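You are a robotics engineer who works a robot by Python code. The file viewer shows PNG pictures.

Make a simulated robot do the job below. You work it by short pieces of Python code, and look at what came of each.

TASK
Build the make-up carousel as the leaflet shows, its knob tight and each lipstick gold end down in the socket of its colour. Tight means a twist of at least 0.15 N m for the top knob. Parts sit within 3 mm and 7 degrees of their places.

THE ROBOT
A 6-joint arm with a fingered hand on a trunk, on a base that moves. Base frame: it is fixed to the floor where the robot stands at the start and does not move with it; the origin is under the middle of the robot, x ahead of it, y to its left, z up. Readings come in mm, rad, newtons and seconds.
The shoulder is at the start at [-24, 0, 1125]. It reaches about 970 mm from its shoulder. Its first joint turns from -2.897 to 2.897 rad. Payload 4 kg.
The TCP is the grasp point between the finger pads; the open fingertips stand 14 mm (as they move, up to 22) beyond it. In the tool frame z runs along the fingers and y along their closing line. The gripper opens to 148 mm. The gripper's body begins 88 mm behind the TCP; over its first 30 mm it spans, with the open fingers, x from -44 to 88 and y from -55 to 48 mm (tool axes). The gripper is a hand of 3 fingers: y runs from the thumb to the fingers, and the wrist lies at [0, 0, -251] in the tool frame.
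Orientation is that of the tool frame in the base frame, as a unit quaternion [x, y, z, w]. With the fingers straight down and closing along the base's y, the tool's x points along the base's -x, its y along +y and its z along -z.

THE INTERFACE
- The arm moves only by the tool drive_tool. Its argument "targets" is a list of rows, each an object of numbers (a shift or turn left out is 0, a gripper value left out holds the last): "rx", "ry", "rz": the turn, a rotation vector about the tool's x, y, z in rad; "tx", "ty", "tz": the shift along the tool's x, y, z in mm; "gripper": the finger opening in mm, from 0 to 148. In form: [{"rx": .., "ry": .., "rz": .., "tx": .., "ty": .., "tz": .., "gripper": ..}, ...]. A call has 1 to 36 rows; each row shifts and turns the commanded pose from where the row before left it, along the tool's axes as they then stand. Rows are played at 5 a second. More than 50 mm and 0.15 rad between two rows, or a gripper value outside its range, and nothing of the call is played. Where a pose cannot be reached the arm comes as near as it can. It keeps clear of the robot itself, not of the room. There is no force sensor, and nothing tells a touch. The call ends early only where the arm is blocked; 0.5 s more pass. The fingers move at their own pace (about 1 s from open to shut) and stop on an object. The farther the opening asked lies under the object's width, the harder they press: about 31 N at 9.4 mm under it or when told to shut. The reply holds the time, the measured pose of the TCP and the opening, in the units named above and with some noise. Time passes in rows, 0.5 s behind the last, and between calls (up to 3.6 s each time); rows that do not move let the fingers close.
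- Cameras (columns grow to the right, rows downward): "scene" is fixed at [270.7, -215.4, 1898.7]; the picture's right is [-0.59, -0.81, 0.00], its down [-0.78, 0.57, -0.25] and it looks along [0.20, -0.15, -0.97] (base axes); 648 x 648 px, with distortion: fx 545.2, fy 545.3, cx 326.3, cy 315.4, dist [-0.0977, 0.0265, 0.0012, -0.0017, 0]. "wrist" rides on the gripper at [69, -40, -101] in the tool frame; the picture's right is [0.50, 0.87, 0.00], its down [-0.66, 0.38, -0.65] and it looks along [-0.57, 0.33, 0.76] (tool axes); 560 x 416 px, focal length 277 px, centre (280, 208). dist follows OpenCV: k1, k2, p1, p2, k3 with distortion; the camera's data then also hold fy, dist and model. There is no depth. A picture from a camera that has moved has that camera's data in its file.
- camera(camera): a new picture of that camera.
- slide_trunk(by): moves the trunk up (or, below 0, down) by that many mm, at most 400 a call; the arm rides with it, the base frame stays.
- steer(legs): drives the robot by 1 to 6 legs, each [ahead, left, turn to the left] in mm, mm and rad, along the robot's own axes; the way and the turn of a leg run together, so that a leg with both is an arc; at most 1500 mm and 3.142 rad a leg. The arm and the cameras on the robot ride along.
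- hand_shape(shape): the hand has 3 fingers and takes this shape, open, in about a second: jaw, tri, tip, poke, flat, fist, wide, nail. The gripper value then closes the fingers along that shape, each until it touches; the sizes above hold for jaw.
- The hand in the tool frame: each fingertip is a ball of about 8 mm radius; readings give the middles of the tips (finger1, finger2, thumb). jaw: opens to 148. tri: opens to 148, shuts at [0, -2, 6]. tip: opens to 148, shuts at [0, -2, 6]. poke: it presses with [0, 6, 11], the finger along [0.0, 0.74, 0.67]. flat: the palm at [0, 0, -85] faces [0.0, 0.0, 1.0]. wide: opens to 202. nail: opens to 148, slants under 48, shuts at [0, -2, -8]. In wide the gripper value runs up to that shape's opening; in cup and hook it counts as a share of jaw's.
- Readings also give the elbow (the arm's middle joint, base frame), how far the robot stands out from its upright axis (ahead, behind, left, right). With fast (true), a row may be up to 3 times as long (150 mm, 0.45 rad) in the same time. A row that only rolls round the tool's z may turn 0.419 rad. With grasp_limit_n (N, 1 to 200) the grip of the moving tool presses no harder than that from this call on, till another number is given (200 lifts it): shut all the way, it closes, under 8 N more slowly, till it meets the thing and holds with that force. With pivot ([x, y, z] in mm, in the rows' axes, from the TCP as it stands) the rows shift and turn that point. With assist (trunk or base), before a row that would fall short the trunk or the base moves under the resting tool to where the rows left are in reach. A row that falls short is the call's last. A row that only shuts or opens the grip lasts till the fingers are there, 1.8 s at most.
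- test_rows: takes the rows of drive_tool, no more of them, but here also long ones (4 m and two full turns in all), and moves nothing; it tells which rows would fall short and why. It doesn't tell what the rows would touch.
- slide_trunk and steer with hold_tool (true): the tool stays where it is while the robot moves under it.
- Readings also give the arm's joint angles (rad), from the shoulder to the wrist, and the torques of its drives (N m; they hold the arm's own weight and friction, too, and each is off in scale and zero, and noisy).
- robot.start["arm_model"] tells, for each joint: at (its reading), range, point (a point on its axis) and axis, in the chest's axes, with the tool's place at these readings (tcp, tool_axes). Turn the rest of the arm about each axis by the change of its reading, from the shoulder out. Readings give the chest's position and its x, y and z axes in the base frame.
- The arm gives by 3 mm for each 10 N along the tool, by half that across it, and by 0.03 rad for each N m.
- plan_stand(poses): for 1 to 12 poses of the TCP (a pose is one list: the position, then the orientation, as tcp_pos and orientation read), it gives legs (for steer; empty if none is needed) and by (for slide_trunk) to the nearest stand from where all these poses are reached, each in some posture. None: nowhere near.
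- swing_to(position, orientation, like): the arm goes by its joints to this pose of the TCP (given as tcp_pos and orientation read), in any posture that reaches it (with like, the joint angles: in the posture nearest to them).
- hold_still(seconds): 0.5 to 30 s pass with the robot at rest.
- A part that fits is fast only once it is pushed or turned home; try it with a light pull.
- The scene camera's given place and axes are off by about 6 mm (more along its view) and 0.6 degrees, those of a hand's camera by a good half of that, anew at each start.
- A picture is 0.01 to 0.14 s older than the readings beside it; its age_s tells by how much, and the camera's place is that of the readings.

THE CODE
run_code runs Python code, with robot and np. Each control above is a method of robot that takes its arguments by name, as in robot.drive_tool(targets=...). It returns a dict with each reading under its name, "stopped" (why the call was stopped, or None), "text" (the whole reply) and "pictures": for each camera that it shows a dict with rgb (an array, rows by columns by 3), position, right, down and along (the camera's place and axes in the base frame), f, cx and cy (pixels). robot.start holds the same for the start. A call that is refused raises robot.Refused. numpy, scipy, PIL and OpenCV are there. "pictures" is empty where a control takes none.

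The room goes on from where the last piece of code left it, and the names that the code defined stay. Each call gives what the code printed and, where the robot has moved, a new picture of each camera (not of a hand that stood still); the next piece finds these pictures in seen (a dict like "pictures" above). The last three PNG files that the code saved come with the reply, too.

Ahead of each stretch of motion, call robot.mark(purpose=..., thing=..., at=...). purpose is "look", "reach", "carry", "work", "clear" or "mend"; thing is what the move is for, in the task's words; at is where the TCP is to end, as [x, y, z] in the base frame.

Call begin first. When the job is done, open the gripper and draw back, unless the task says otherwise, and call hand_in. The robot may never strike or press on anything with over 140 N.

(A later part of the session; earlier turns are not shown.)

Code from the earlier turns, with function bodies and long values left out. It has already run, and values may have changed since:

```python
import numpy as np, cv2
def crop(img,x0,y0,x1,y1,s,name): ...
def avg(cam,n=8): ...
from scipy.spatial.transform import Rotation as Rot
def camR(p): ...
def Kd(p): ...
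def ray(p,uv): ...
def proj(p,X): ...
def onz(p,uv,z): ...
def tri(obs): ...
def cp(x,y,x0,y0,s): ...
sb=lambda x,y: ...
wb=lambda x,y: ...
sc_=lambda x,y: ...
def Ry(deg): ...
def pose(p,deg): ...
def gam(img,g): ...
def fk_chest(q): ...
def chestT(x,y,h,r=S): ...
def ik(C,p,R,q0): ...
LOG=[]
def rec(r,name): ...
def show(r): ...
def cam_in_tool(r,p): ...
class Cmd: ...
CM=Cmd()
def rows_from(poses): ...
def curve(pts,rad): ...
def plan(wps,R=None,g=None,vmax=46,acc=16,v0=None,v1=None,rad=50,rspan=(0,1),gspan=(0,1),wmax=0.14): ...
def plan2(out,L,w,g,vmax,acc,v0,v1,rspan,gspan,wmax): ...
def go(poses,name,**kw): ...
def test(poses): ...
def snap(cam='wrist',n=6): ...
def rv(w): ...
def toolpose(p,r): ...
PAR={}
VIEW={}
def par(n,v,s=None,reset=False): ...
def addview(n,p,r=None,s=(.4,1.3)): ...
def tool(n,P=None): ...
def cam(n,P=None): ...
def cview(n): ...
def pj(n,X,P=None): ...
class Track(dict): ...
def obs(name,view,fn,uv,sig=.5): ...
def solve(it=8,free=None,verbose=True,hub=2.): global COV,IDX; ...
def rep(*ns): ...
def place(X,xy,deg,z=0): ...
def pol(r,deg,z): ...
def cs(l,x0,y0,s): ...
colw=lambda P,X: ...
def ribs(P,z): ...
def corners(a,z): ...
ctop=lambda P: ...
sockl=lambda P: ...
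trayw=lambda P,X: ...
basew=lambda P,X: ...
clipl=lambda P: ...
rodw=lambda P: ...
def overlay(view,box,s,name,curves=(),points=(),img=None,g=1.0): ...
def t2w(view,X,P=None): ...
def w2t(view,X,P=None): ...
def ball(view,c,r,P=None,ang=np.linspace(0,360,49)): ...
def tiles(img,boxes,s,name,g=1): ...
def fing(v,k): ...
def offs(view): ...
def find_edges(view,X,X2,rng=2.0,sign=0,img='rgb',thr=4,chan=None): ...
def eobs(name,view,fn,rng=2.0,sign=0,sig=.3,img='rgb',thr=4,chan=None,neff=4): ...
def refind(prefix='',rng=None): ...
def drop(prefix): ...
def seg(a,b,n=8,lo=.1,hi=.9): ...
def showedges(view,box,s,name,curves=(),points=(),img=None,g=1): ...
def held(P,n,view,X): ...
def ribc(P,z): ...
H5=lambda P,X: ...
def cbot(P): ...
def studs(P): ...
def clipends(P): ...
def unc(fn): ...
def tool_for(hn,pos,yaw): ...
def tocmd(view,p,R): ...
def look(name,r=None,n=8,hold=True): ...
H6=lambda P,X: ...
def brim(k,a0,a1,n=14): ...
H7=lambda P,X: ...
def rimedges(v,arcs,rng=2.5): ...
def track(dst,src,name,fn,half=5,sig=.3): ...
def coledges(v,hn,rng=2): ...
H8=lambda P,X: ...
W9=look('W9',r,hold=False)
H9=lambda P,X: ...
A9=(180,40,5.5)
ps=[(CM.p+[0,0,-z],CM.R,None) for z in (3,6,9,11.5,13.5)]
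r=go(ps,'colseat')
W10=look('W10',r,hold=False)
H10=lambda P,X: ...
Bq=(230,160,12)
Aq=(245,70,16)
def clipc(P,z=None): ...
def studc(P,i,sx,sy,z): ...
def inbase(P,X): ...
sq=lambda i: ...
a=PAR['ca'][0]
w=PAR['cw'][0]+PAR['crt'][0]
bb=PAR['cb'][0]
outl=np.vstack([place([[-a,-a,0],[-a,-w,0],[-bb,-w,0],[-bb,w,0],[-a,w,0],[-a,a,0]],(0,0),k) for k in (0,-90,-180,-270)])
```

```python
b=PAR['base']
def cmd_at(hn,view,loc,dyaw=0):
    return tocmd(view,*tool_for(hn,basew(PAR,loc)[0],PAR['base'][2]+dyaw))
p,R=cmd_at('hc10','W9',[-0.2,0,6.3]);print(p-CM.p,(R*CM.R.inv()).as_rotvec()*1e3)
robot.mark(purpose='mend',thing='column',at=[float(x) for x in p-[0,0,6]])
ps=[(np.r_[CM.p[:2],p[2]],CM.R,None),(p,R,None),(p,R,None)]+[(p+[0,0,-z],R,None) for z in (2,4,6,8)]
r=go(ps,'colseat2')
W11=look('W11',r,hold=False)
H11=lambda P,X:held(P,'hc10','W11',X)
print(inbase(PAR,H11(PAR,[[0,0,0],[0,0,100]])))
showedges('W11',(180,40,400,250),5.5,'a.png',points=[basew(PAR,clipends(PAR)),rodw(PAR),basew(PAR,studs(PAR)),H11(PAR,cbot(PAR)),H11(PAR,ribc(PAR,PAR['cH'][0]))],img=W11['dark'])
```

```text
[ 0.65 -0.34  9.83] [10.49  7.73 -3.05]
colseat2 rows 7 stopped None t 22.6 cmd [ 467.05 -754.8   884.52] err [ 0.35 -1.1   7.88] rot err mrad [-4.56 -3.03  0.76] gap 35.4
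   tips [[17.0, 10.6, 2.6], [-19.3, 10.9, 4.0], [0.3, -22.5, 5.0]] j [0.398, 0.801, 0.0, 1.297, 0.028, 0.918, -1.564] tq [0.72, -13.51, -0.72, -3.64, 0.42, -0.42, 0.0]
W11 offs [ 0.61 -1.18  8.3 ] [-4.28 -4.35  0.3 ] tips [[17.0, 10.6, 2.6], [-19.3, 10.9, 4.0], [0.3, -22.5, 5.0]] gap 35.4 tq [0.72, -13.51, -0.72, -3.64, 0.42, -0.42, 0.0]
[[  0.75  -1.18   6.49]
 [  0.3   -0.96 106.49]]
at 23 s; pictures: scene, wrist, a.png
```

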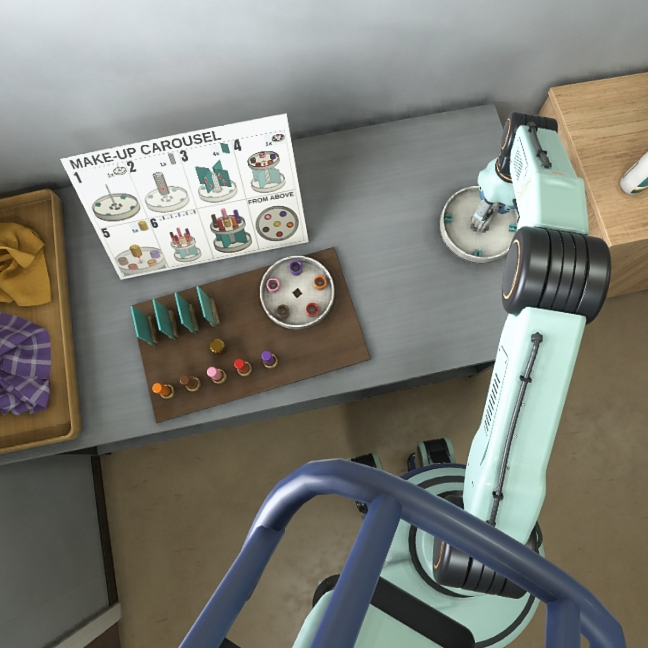

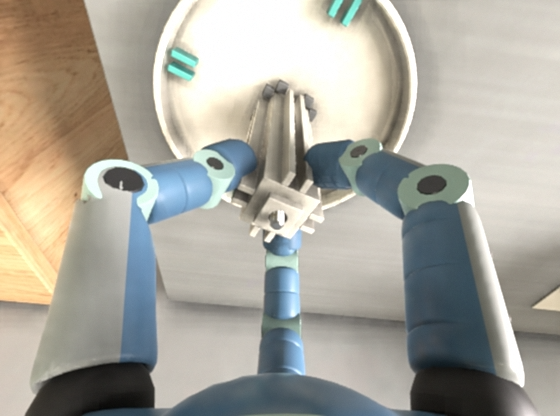

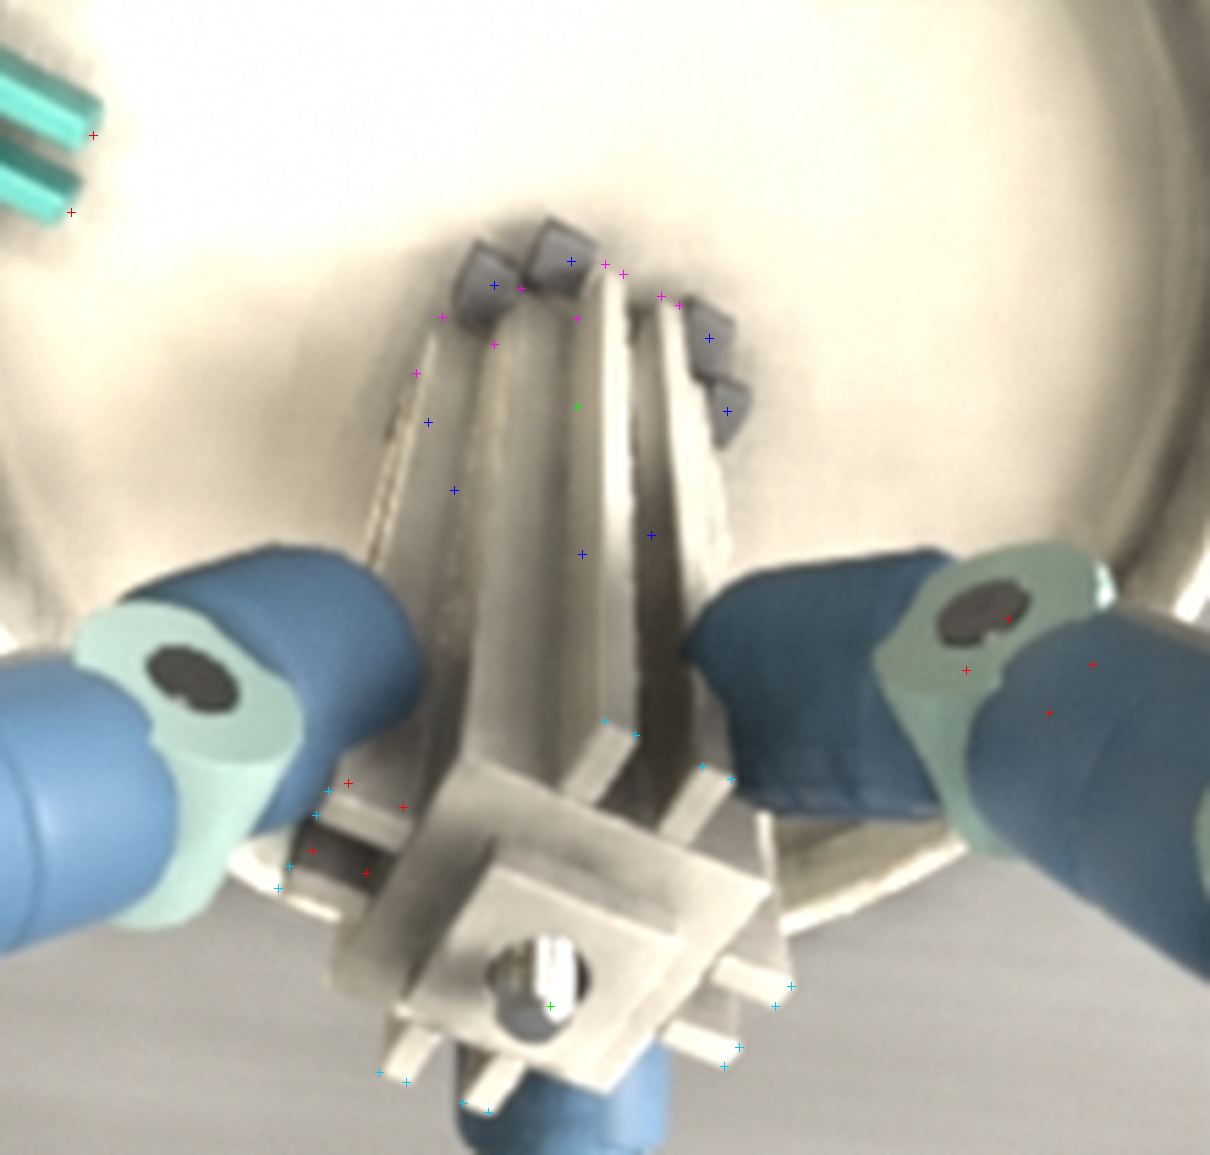

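```python
def fkw(r):
    U,_,Vt=np.linalg.svd(np.array(r['chest axes']).T);C=np.eye(4);C[:3,:3]=U@Vt;C[:3,3]=r['chest position'];return C@fk_chest(r['joint angles'])
print(track('W11','W10','W11 trk',lambda P:basew(P,np.r_[studs(P)[[0,1]],clipl(P)[[3]],clipends(P)[[8,10]]]),half=6,sig=.2))
rimedges('W11',[(85,160,1),(265,335,0)]);solve(verbose=False)
for v in ('W5','W6','W7','W8','W9','W10','W11'):
    r=VIEW[v].get('r') or [x for n,x in LOG if n=='colcarry'][0]
    T=fkw(r);t,R=tool(v)
    print(v,'vt',PAR['vt_'+v],'vr',PAR['vr_'+v],'fit-fk',t-T[:3,3],(Rot.from_matrix(R@T[:3,:3].T).as_rotvec()*1e3),'foot fit-fk',t+R@[0,0,89]-T[:3,3]-T[:3,:3]@[0,0,89])
tiles(np.hstack([W9['rgb'],W10['rgb'],W11['rgb']]),[(255,72,322,130),(815,72,882,130),(1375,72,1442,130)],8,'a.png',.8)
```

```text
[[-1.4   0.45]
 [-1.35  0.4 ]
 [-2.1   0.1 ]
 [-1.4   0.4 ]
 [-1.6   0.6 ]]
W5 vt [0.17 0.29 0.06] vr [ 0.64 -0.44  0.41] fit-fk [ 0.62 -0.48 -0.24] [-1.85 -0.47  1.58] foot fit-fk [ 0.66 -0.65 -0.24]
W6 vt [ 0.09 -0.04 -0.07] vr [ 0.05 -0.39  0.51] fit-fk [ 0.43 -0.43 -1.65] [0.22 0.52 1.36] foot fit-fk [ 0.39 -0.41 -1.65]
W7 vt [-0.29 -0.19  0.06] vr [-0.31  0.81 -0.54] fit-fk [ 1.26 -0.48 -1.38] [ 1.92  0.48 -0.45] foot fit-fk [ 1.21 -0.31 -1.38]
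W8 vt [ 0.48 -0.03 -0.29] vr [-0.06 -0.94  0.33] fit-fk [ 0.85 -1.09 -1.07] [ 0.79 -1.74 -0.41] foot fit-fk [ 1.01 -1.02 -1.07]
W9 vt [ 0.11 -0.15  0.13] vr [-1.01  0.85 -0.06] fit-fk [ 0.27 -1.01 -1.42] [-0.86  1.06 -0.8 ] foot fit-fk [ 0.18 -1.09 -1.41]
W10 vt [-0.77 -0.59  0.71] vr [-1.1   0.36 -1.02] fit-fk [ 0.22  1.14 -1.53] [-0.6  -0.59 -0.55] foot fit-fk [ 0.27  1.09 -1.53]
W11 vt [ 0.16  0.7  -0.59] vr [ 0.07 -0.08  0.46] fit-fk [ 0.21  0.16 -1.13] [-0.42  0.41  1.05] foot fit-fk [ 0.18  0.12 -1.13]
at 23 s; pictures: a.png
```

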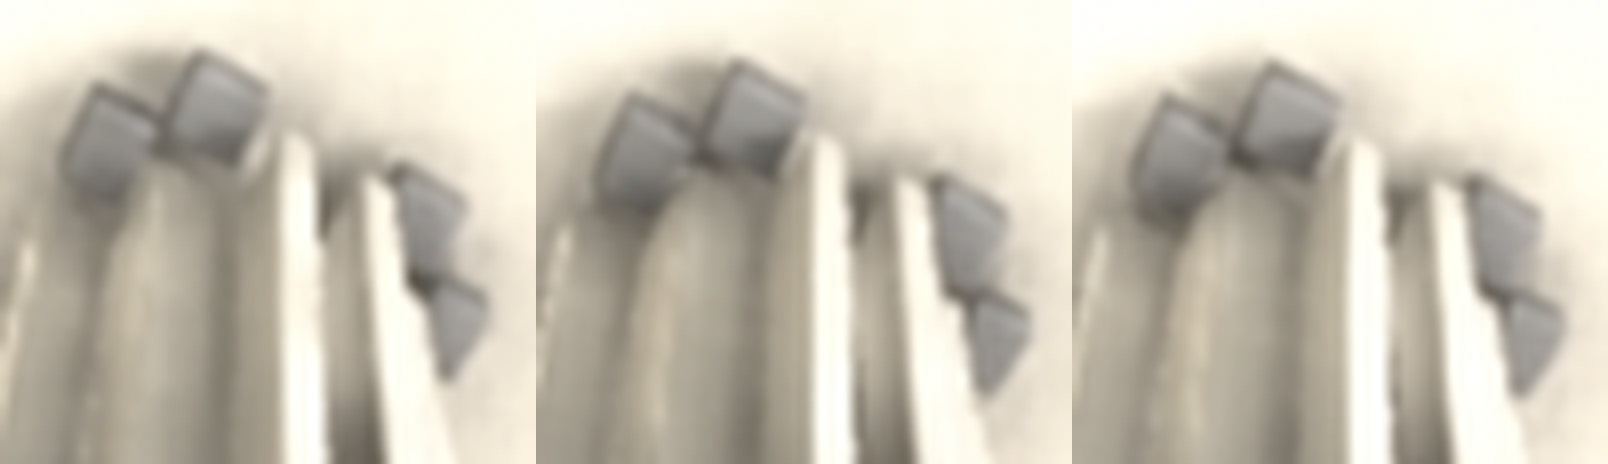

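```python
p=CM.p+[0,1.0,9.5]
r=go([(CM.p+[0,0,8],CM.R,None),(p,CM.R,None)],'colup')
W12=look('W12',r)
print(track('W12','W11','W12 trk',lambda P:basew(P,np.r_[studs(P)[[0,1]],clipl(P)[[3]],clipends(P)[[8,10]]]),half=6,sig=.2))
rimedges('W12',[(85,160,1),(265,335,0)]);solve(verbose=False)
print(PAR['vt_W12'],PAR['vr_W12'])
overlay('W12',(245,70,325,130),16,'a.png',img=W12['rgb'],g=.8)
overlay('W12',(230,160,330,250),12,'b.png',img=W12['dark'])
```

```text
colup rows 2 stopped None t 23.4 cmd [ 467.05 -753.8   894.02] err [ 0.65 -0.4  -0.52] rot err mrad [-1.93 -2.05 -1.1 ] gap 35.0
   tips [[17.0, 10.6, 2.6], [-19.3, 10.9, 4.0], [0.3, -22.5, 5.0]] j [0.398, 0.796, 0.0, 1.3, 0.026, 0.925, -1.564] tq [0.99, -23.72, -0.7, -7.41, 0.33, 0.27, 0.07]
W12 offs [ 1.15 -0.18 -0.73] [0.5  0.15 1.93] tips [[17.0, 10.6, 2.6], [-19.3, 10.9, 4.0], [0.3, -22.5, 5.0]] gap 35.0 tq [0.48, -23.71, -0.81, -7.68, 0.37, 0.32, 0.05]
[[ 1.4   0.15]
 [ 2.1  -1.05]
 [ 1.15  0.35]
 [ 1.7   0.15]
 [ 1.65  0.15]]
[-0.32 -0.72  0.01] [-0.41 -0.01 -0.27]
at 24 s; pictures: scene, wrist, a.png, b.png
```

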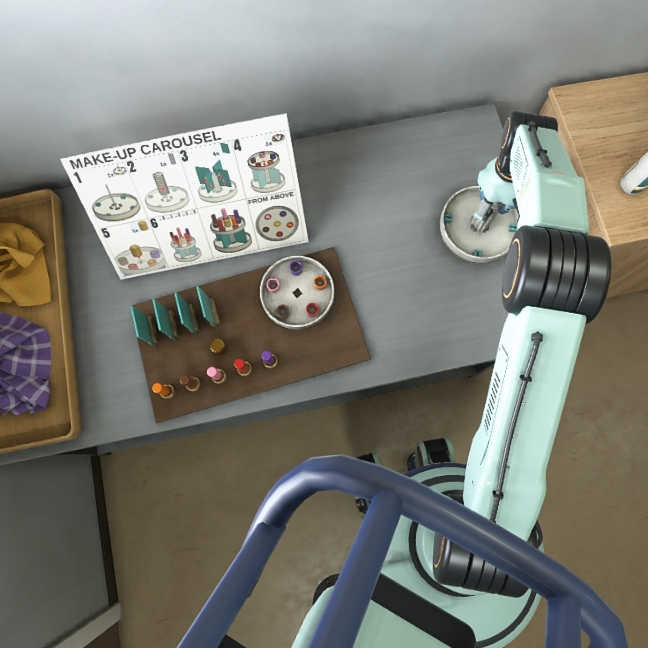

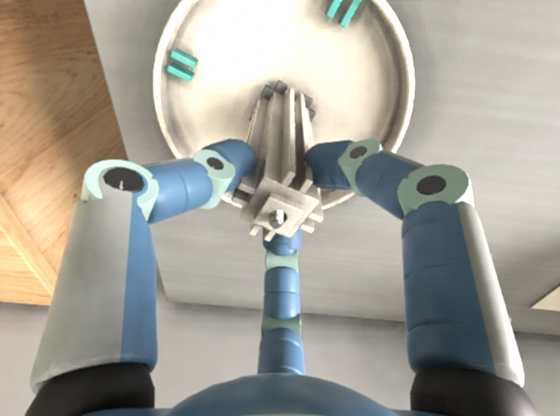

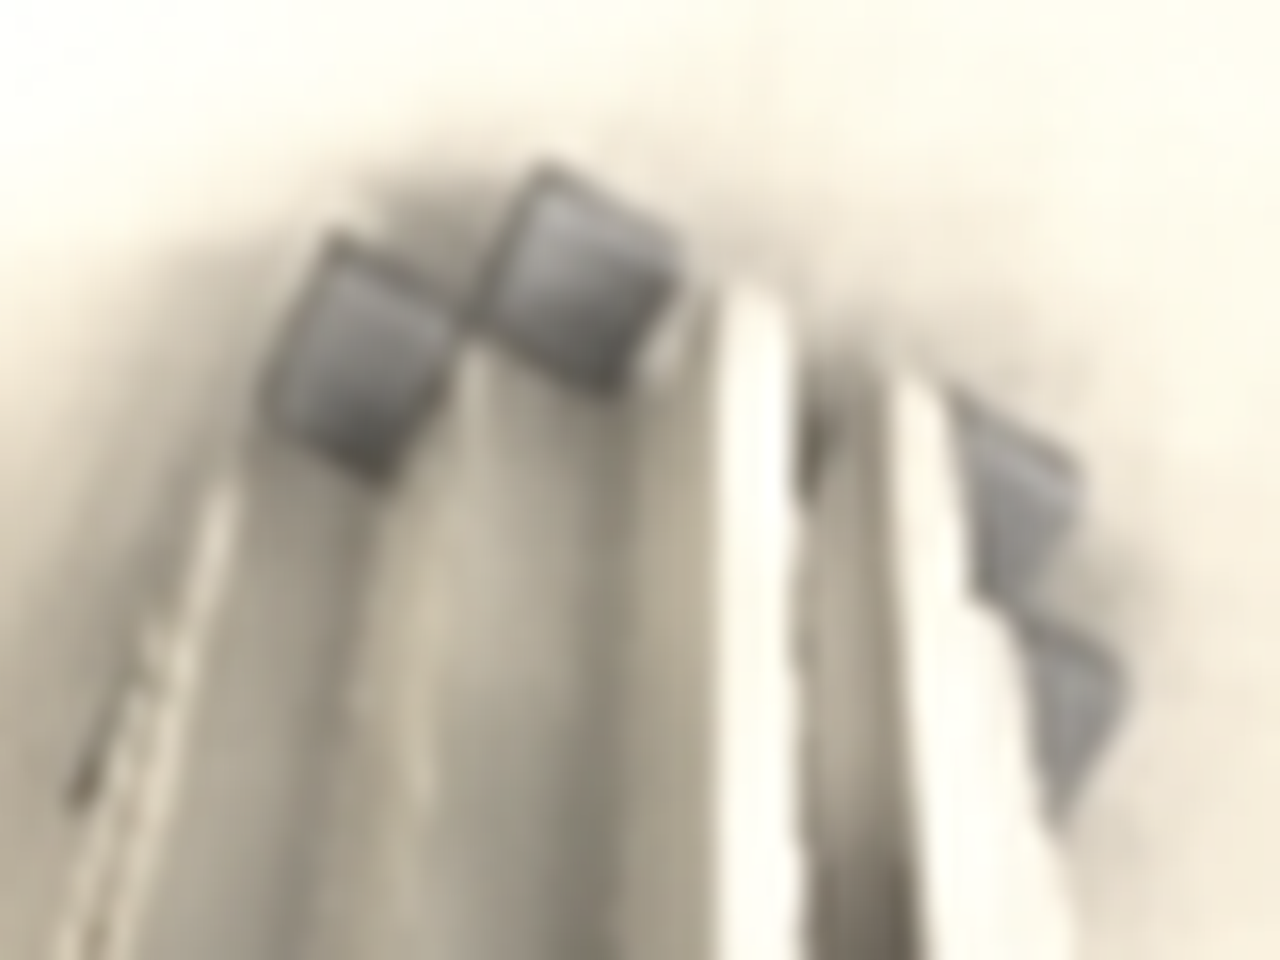

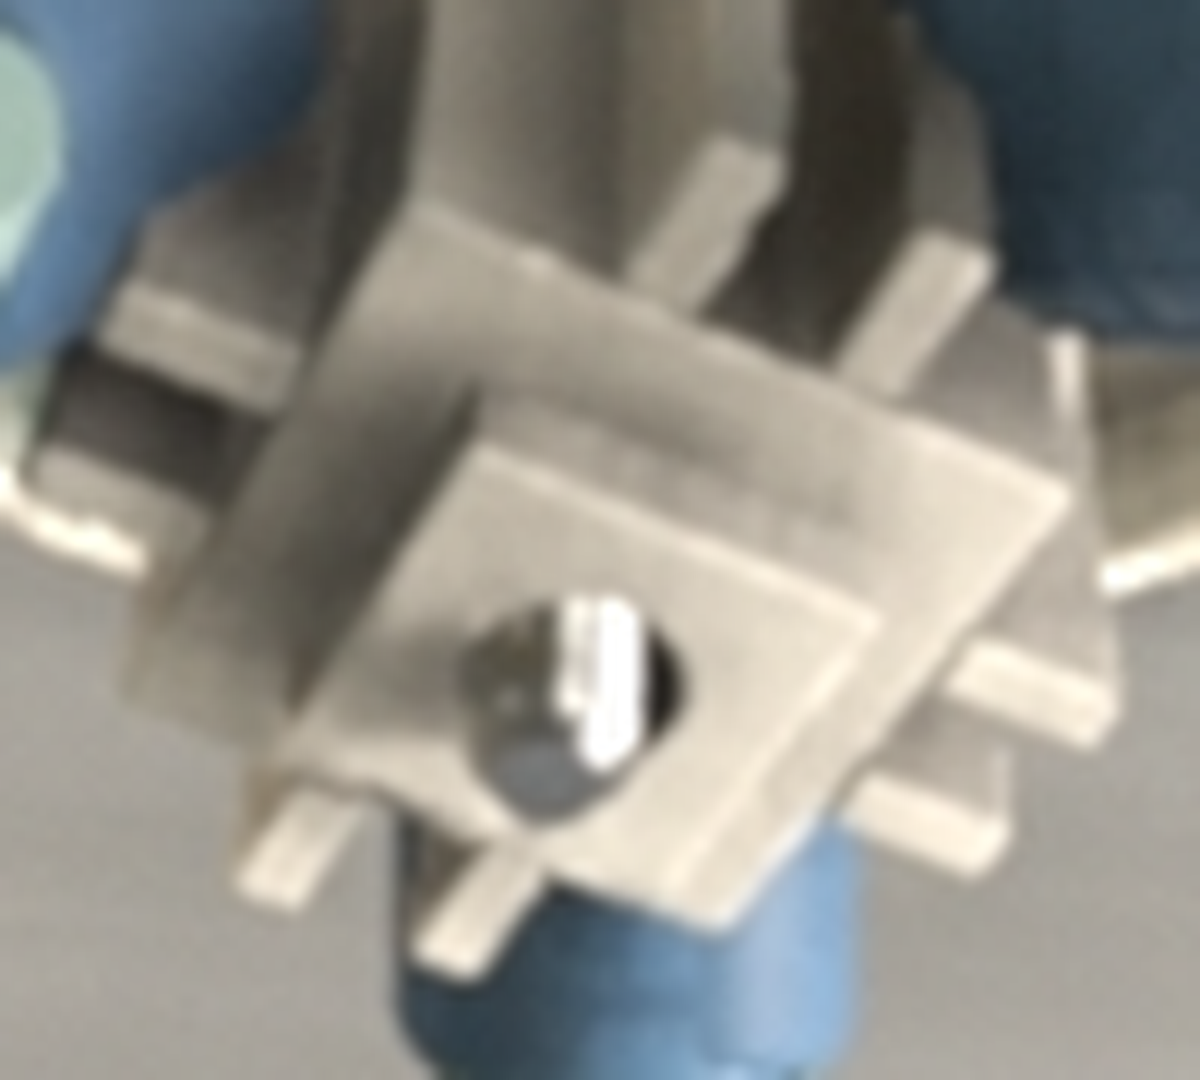

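```python
par('hc12',PAR['hc10'],[3,3,3,3,3,3]);H12=lambda P,X:held(P,'hc12','W12',X)
obs('W12 ribs','W12',lambda P:H12(P,ribc(P,P['cH'][0])[[0,1,2,3,4,5,6,7,8,9,10,11,13,14,15]]),cs([(720,137),(783,160),(930,231),(994,258),(1124,706),(1092,748),(1012,833),(975,879),(472,983),(412,958),(296,913),(235,888),(50,448),(98,345),(130,285)],*Bq),.4)
obs('W12 cor','W12',lambda P:H12(P,corners(P['ca'][0],P['cH'][0])),cs([(413,198),(1073,492),(724,937),(118,692)],*Bq),.6)
obs('W12 peg','W12',lambda P:H12(P,corners(P['cpg'][0],P['cH'][0]+P['chp'][0])[[0,1,3]]),cs([(478,448),(880,622),(284,745)],*Bq),.5)
obs('W12 cbot','W12',lambda P:H12(P,cbot(P)[[0,1,2,3,6,7,8]]),cs([(728,280),(782,300),(890,366),(943,388),(478,335),(388,490),(620,400)],*Aq),.5)
obs('W12 rod','W12',lambda P:rodw(P)[1],cp(545,765,*Bq),.7)
obs('W12 studs','W12',lambda P:basew(P,[studc(P,0,-1,-1,0),studc(P,1,-1,-1,0),studc(P,1,-1,1,0),studc(P,2,-1,1,0),studc(P,3,-1,1,0),studc(P,0,1,-1,P['bs'][2]),studc(P,0,1,1,P['bs'][2]),studc(P,1,1,1,P['bs'][2]),studc(P,1,1,-1,P['bs'][2])]),cs([(333,228),(545,160),(682,236),(1085,470),(1128,675),(265,420),(388,488),(615,400),(478,325)],*Aq),.5)
solve(verbose=False);rep('hc12','bs','bsh','rod')
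for Hh in (H10,H12):
    print(unc(lambda P:inbase(P,Hh(P,[0,0,0]))),unc(lambda P:inbase(P,Hh(P,[0,0,100]))),unc(lambda P:np.degrees((lambda d:np.arctan2(d[1],d[0]))(np.diff(inbase(P,Hh(P,[[0,0,0],[10,0,0]])),axis=0)[0]))))
overlay('W12',(245,70,325,150),13,'a.png',[H12(PAR,outl)]+[sq(i) for i in range(8)],img=W12['rgb'],g=.8)
```

```text
hc12 [ 0.18  1.1  89.5  -1.24  0.49 -3.  ] +- [0.75 0.45 1.6  0.1  0.12 0.14]
bs [16.68  9.79  3.96] +- [0.09 0.08 0.44]
bsh [3.23] +- [0.07]
rod [114.43] +- [0.41]
(array([ 0.52, -0.42,  5.37]), array([0.42, 0.25, 1.04])) (array([ -1.53,  -0.37, 105.35]), array([0.46, 0.24, 1.04])) (array([0.15]), array([0.15]))
(array([-1.19, -0.31,  5.66]), array([0.39, 0.22, 1.06])) (array([ -0.23,   0.56, 105.65]), array([0.44, 0.25, 1.06])) (array([0.23]), array([0.16]))
at 24 s; pictures: a.png
```

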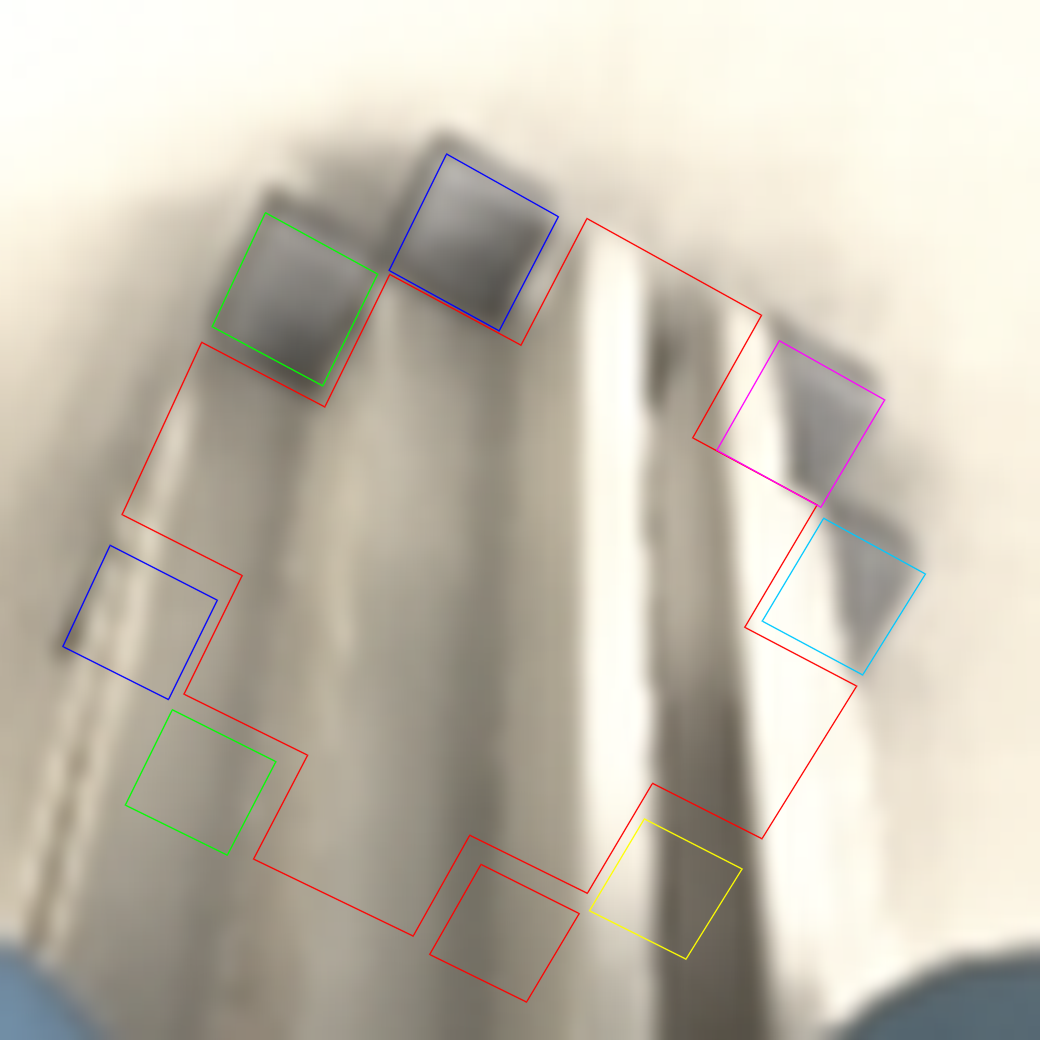

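```python
bx=place([1,0,0],(0,0),PAR['base'][2])[0];by=place([0,1,0],(0,0),PAR['base'][2])[0];ez=np.array([0,0,1.])
p0=CM.p.copy()
seq=[(0.2,0.2,-1.2),(0.5,.7,-1.8),(0.8,-.3,-2.2),(1.0,.8,-2.5),(1.2,-.3,-2.8),(1.4,.7,-3.0),(1.4,.2,-3.5),(1.3,.2,-5)]
r=go([(p0+a*bx+b_*by+c*ez,CM.R,None) for a,b_,c in seq],'colseat3')
W13=look('W13',r,hold=False)
overlay('W13',(245,70,325,130),16,'a.png',img=W13['rgb'],g=.8)
overlay('W13',(230,160,330,250),12,'b.png',img=W13['dark'])
```

```text
colseat3 rows 8 stopped None t 25.5 cmd [ 468.11 -754.58  889.02] err [-0.01 -0.72  4.58] rot err mrad [-1.1 -0.2  0.7] gap 34.7
   tips [[17.2, 8.8, 2.9], [-18.1, 11.3, 4.1], [0.3, -22.5, 5.0]] j [0.396, 0.803, 0.0, 1.29, 0.026, 0.929, -1.562] tq [0.97, -20.19, -0.67, -7.16, 0.45, -0.74, -0.01]
W13 offs [ 0.78 -0.51  4.18] [-0.68 -0.93  0.52] tips [[17.2, 8.8, 2.9], [-18.1, 11.3, 4.1], [0.3, -22.5, 5.0]] gap 34.7 tq [0.97, -20.19, -0.67, -7.16, 0.45, -0.74, -0.01]
at 26 s; pictures: scene, wrist, a.png, b.png
```

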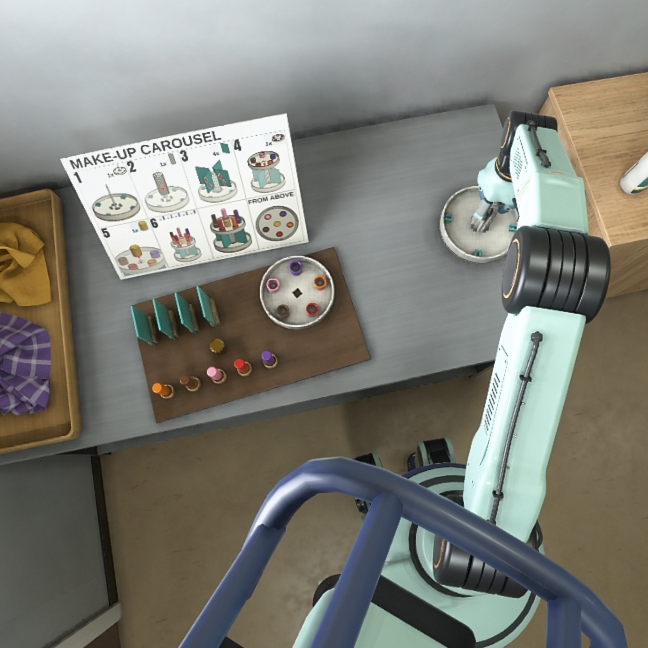

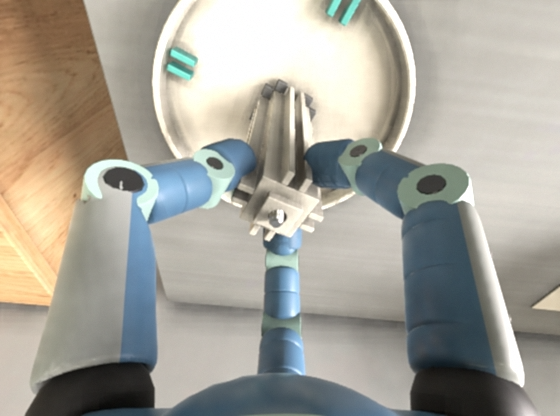

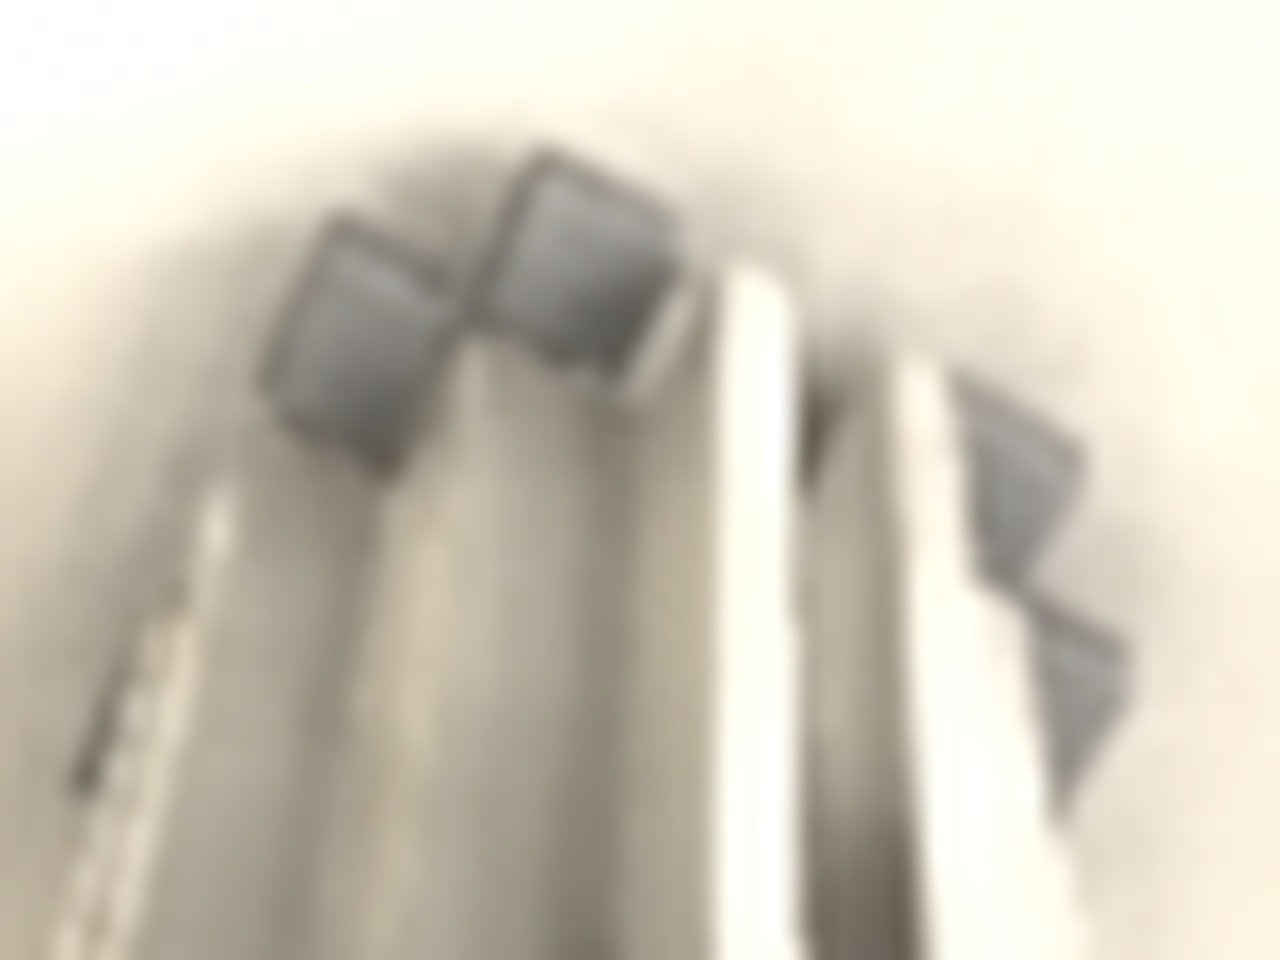

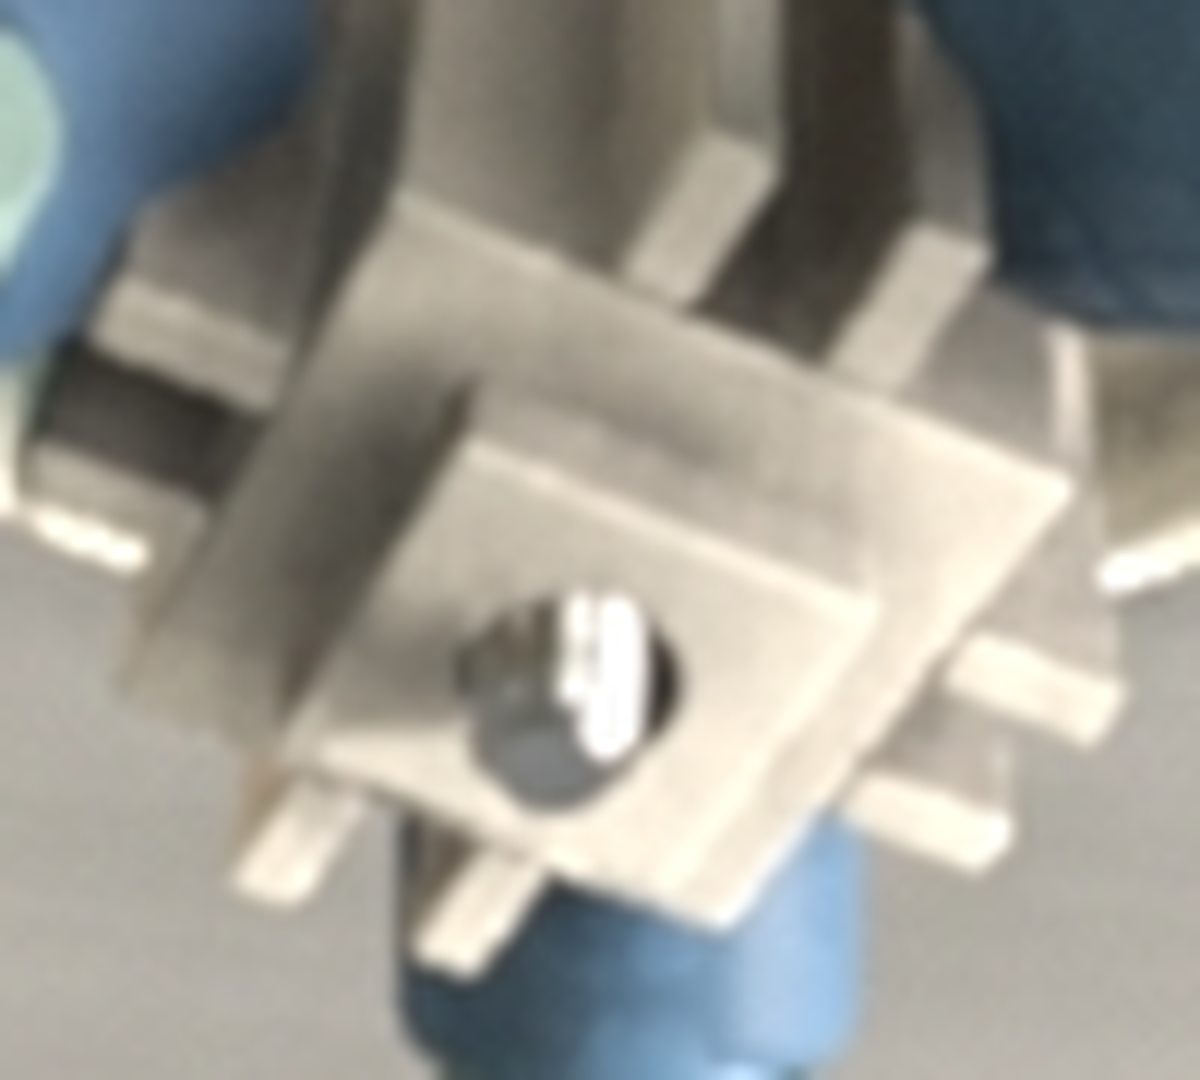

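```python
p=np.r_[(p0+1.0*bx+0.2*by)[:2],896.0]
r=go([(p,CM.R,None)],'colup2')
W14=look('W14',r)
print(track('W14','W12','W14 trk',lambda P:basew(P,np.r_[studs(P)[[0,1]]+[-2,-2,0],clipl(P)[[3]],clipends(P)[[8,10]]]),half=5,sig=.2))
rimedges('W14',[(85,160,1),(265,335,0)]);solve(verbose=False)
print(PAR['vt_W14'],PAR['vr_W14'])
overlay('W14',(245,70,325,130),16,'a.png',img=W14['rgb'],g=.8)
overlay('W14',(230,160,330,250),12,'b.png',img=W14['dark'])
```

```text
colup2 rows 1 stopped None t 26.0 cmd [ 467.9  -754.37  896.  ] err [-0.2   0.07 -1.4 ] rot err mrad [1.54 0.81 0.66] gap 34.6
   tips [[17.2, 8.8, 2.9], [-19.6, 11.9, 4.7], [0.3, -22.5, 5.0]] j [0.396, 0.796, 0.0, 1.295, 0.026, 0.93, -1.562] tq [0.06, -24.8, -0.87, -8.88, 0.53, 0.1, 0.08]
W14 offs [-0.08 -0.53  0.71] [ 0.94 -0.35  0.63] tips [[17.2, 8.8, 2.9], [-19.6, 11.9, 4.7], [0.3, -22.5, 5.0]] gap 34.8 tq [0.97, -24.57, -0.68, -8.57, 0.25, 0.17, 0.11]
[[-0.5  -0.8 ]
 [-0.2  -0.35]
 [-0.9  -0.85]
 [ 0.15 -0.85]
 [-0.15 -0.9 ]]
[ 0.46  0.02 -0.64] [-0.44 -0.46  0.36]
at 27 s; pictures: scene, wrist, a.png, b.png
```

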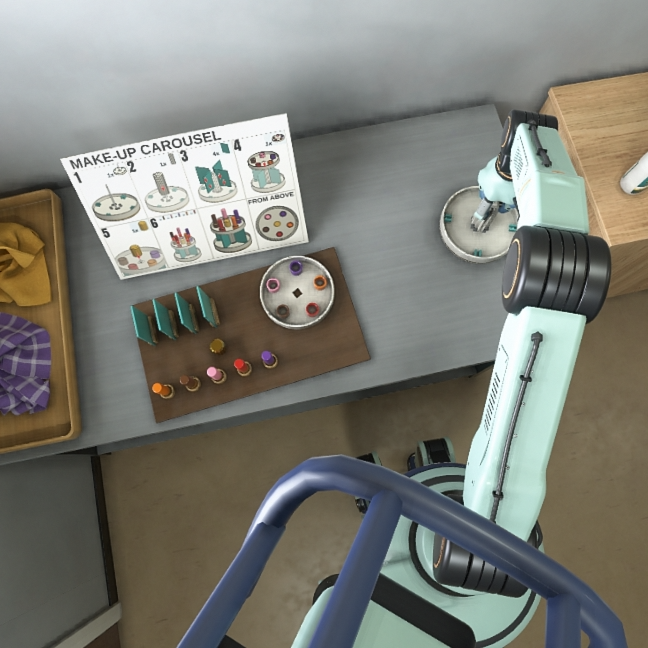

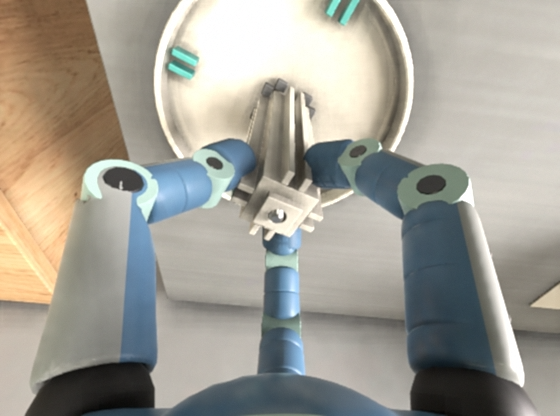

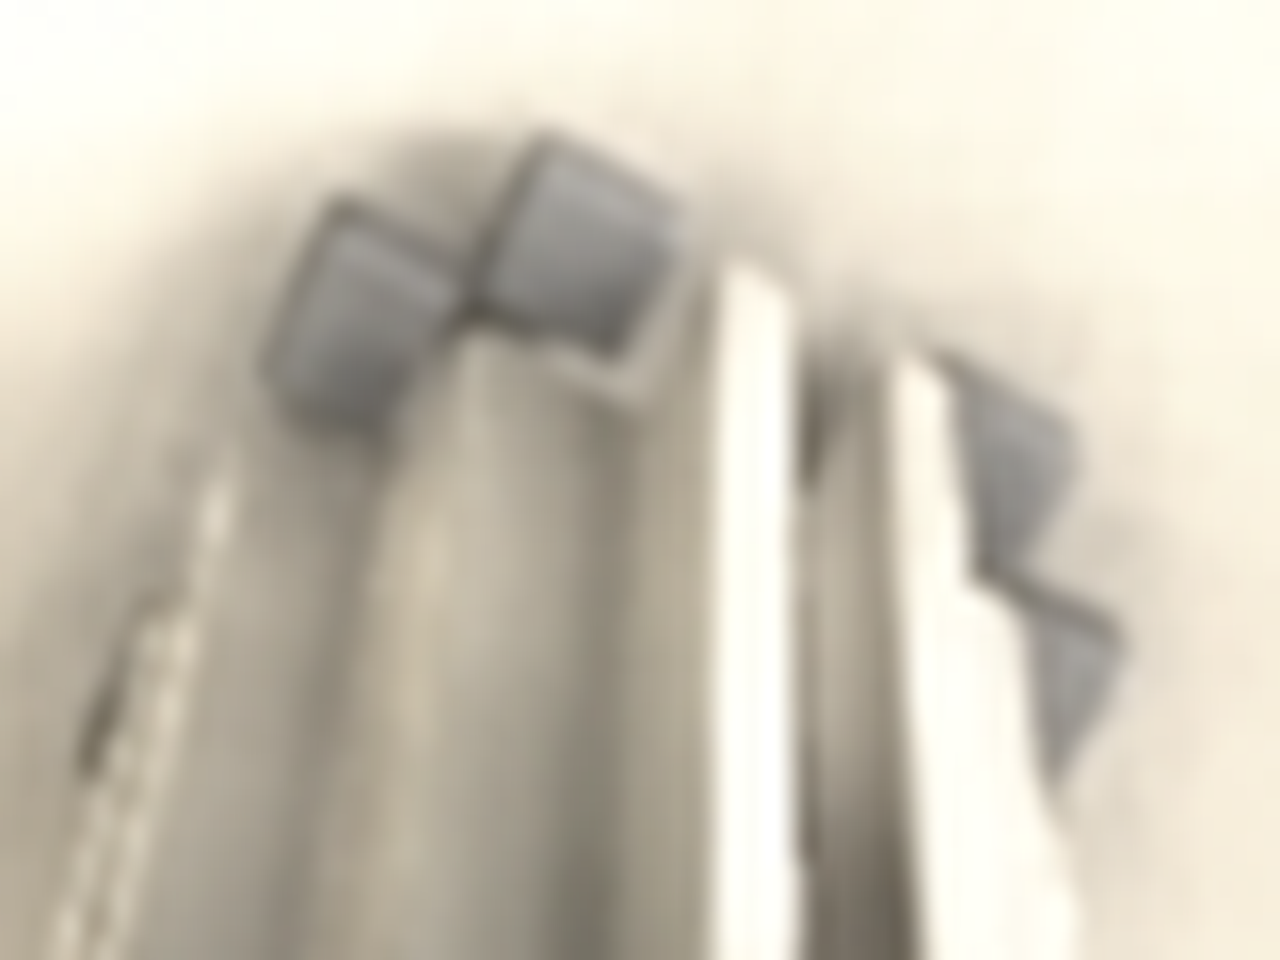

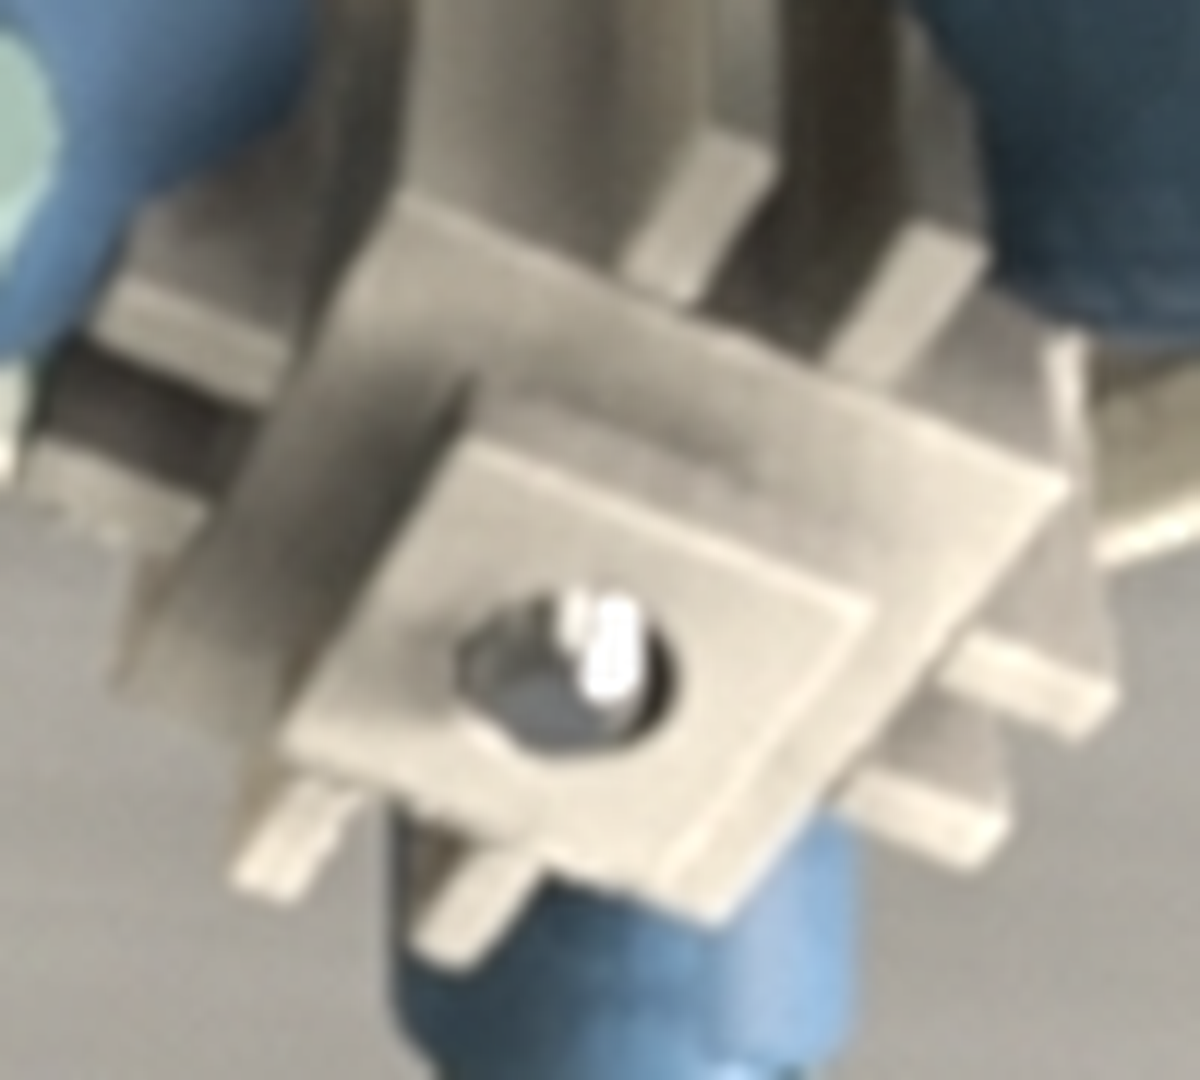

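```python
par('hc14',PAR['hc12'],[1,1,.7,3,3,3]);H14=lambda P,X:held(P,'hc14','W14',X)
obs('W14 ribs','W14',lambda P:H14(P,ribc(P,P['cH'][0])[[0,1,2,3,4,5,6,7,8,9,10,11,13,14,15]]),cs([(713,128),(778,155),(925,225),(990,252),(1122,697),(1085,742),(1012,828),(972,872),(465,974),(408,948),(293,907),(232,882),(45,440),(92,335),(125,280)],*Bq),.4)
obs('W14 cor','W14',lambda P:H14(P,corners(P['ca'][0],P['cH'][0])),cs([(402,192),(1070,483),(716,928),(108,688)],*Bq),.6)
obs('W14 peg','W14',lambda P:H14(P,corners(P['cpg'][0],P['cH'][0]+P['chp'][0])[[0,1,3]]),cs([(470,435),(875,606),(280,738)],*Bq),.5)
obs('W14 hole','W14',lambda P:H14(P,[0,0,P['cH'][0]+P['chp'][0]]),cp(565,673,*Bq),.3)
obs('W14 cbot','W14',lambda P:H14(P,cbot(P)[[0,1,2,3,6,8]]),cs([(728,258),(783,288),(893,348),(945,376),(475,328),(637,412)],*Aq),.5)
obs('W14 studs','W14',lambda P:basew(P,[studc(P,0,-1,-1,0),studc(P,1,-1,-1,0),studc(P,1,-1,1,0),studc(P,2,-1,-1,0),studc(P,2,-1,1,0),studc(P,3,-1,1,0),studc(P,1,1,1,P['bs'][2]),studc(P,1,1,-1,P['bs'][2])]),cs([(338,193),(548,126),(682,203),(940,348),(1080,432),(1125,635),(612,362),(478,300)],*Aq),.5)
solve(verbose=False);rep('hc14','bs','bsh','rod')
def relb(Hh,top=100):
    print('foot',*unc(lambda P:inbase(P,Hh(P,[0,0,0]))),'top',*unc(lambda P:inbase(P,Hh(P,[0,0,top]))),'yaw',*unc(lambda P:np.degrees((lambda d:np.arctan2(d[1],d[0]))(np.diff(inbase(P,Hh(P,[[0,0,0],[10,0,0]])),axis=0)[0]))))
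for Hh in (H10,H12,H14): relb(Hh)
overlay('W14',(245,70,325,150),13,'a.png',[H14(PAR,outl)]+[sq(i) for i in range(8)],img=W14['rgb'],g=.8)
```

```text
hc14 [ 0.43  1.19 89.47 -1.42  0.64 -3.14] +- [0.57 0.35 0.64 0.1  0.11 0.14]
bs [16.64  9.79  3.9 ] +- [0.08 0.07 0.41]
bsh [3.23] +- [0.06]
rod [114.39] +- [0.4]
foot [ 0.56 -0.39  5.19] [0.4  0.24 0.99] top [ -1.51  -0.34 105.17] [0.44 0.23 0.99] yaw [0.15] [0.15]
foot [-1.13 -0.28  5.47] [0.37 0.22 1.  ] top [ -0.18   0.57 105.46] [0.43 0.24 1.  ] yaw [0.21] [0.16]
foot [-0.99  0.07  8.07] [0.37 0.22 1.  ] top [  0.23   0.46 108.06] [0.43 0.25 1.  ] yaw [0.33] [0.16]
at 27 s; pictures: a.png
```

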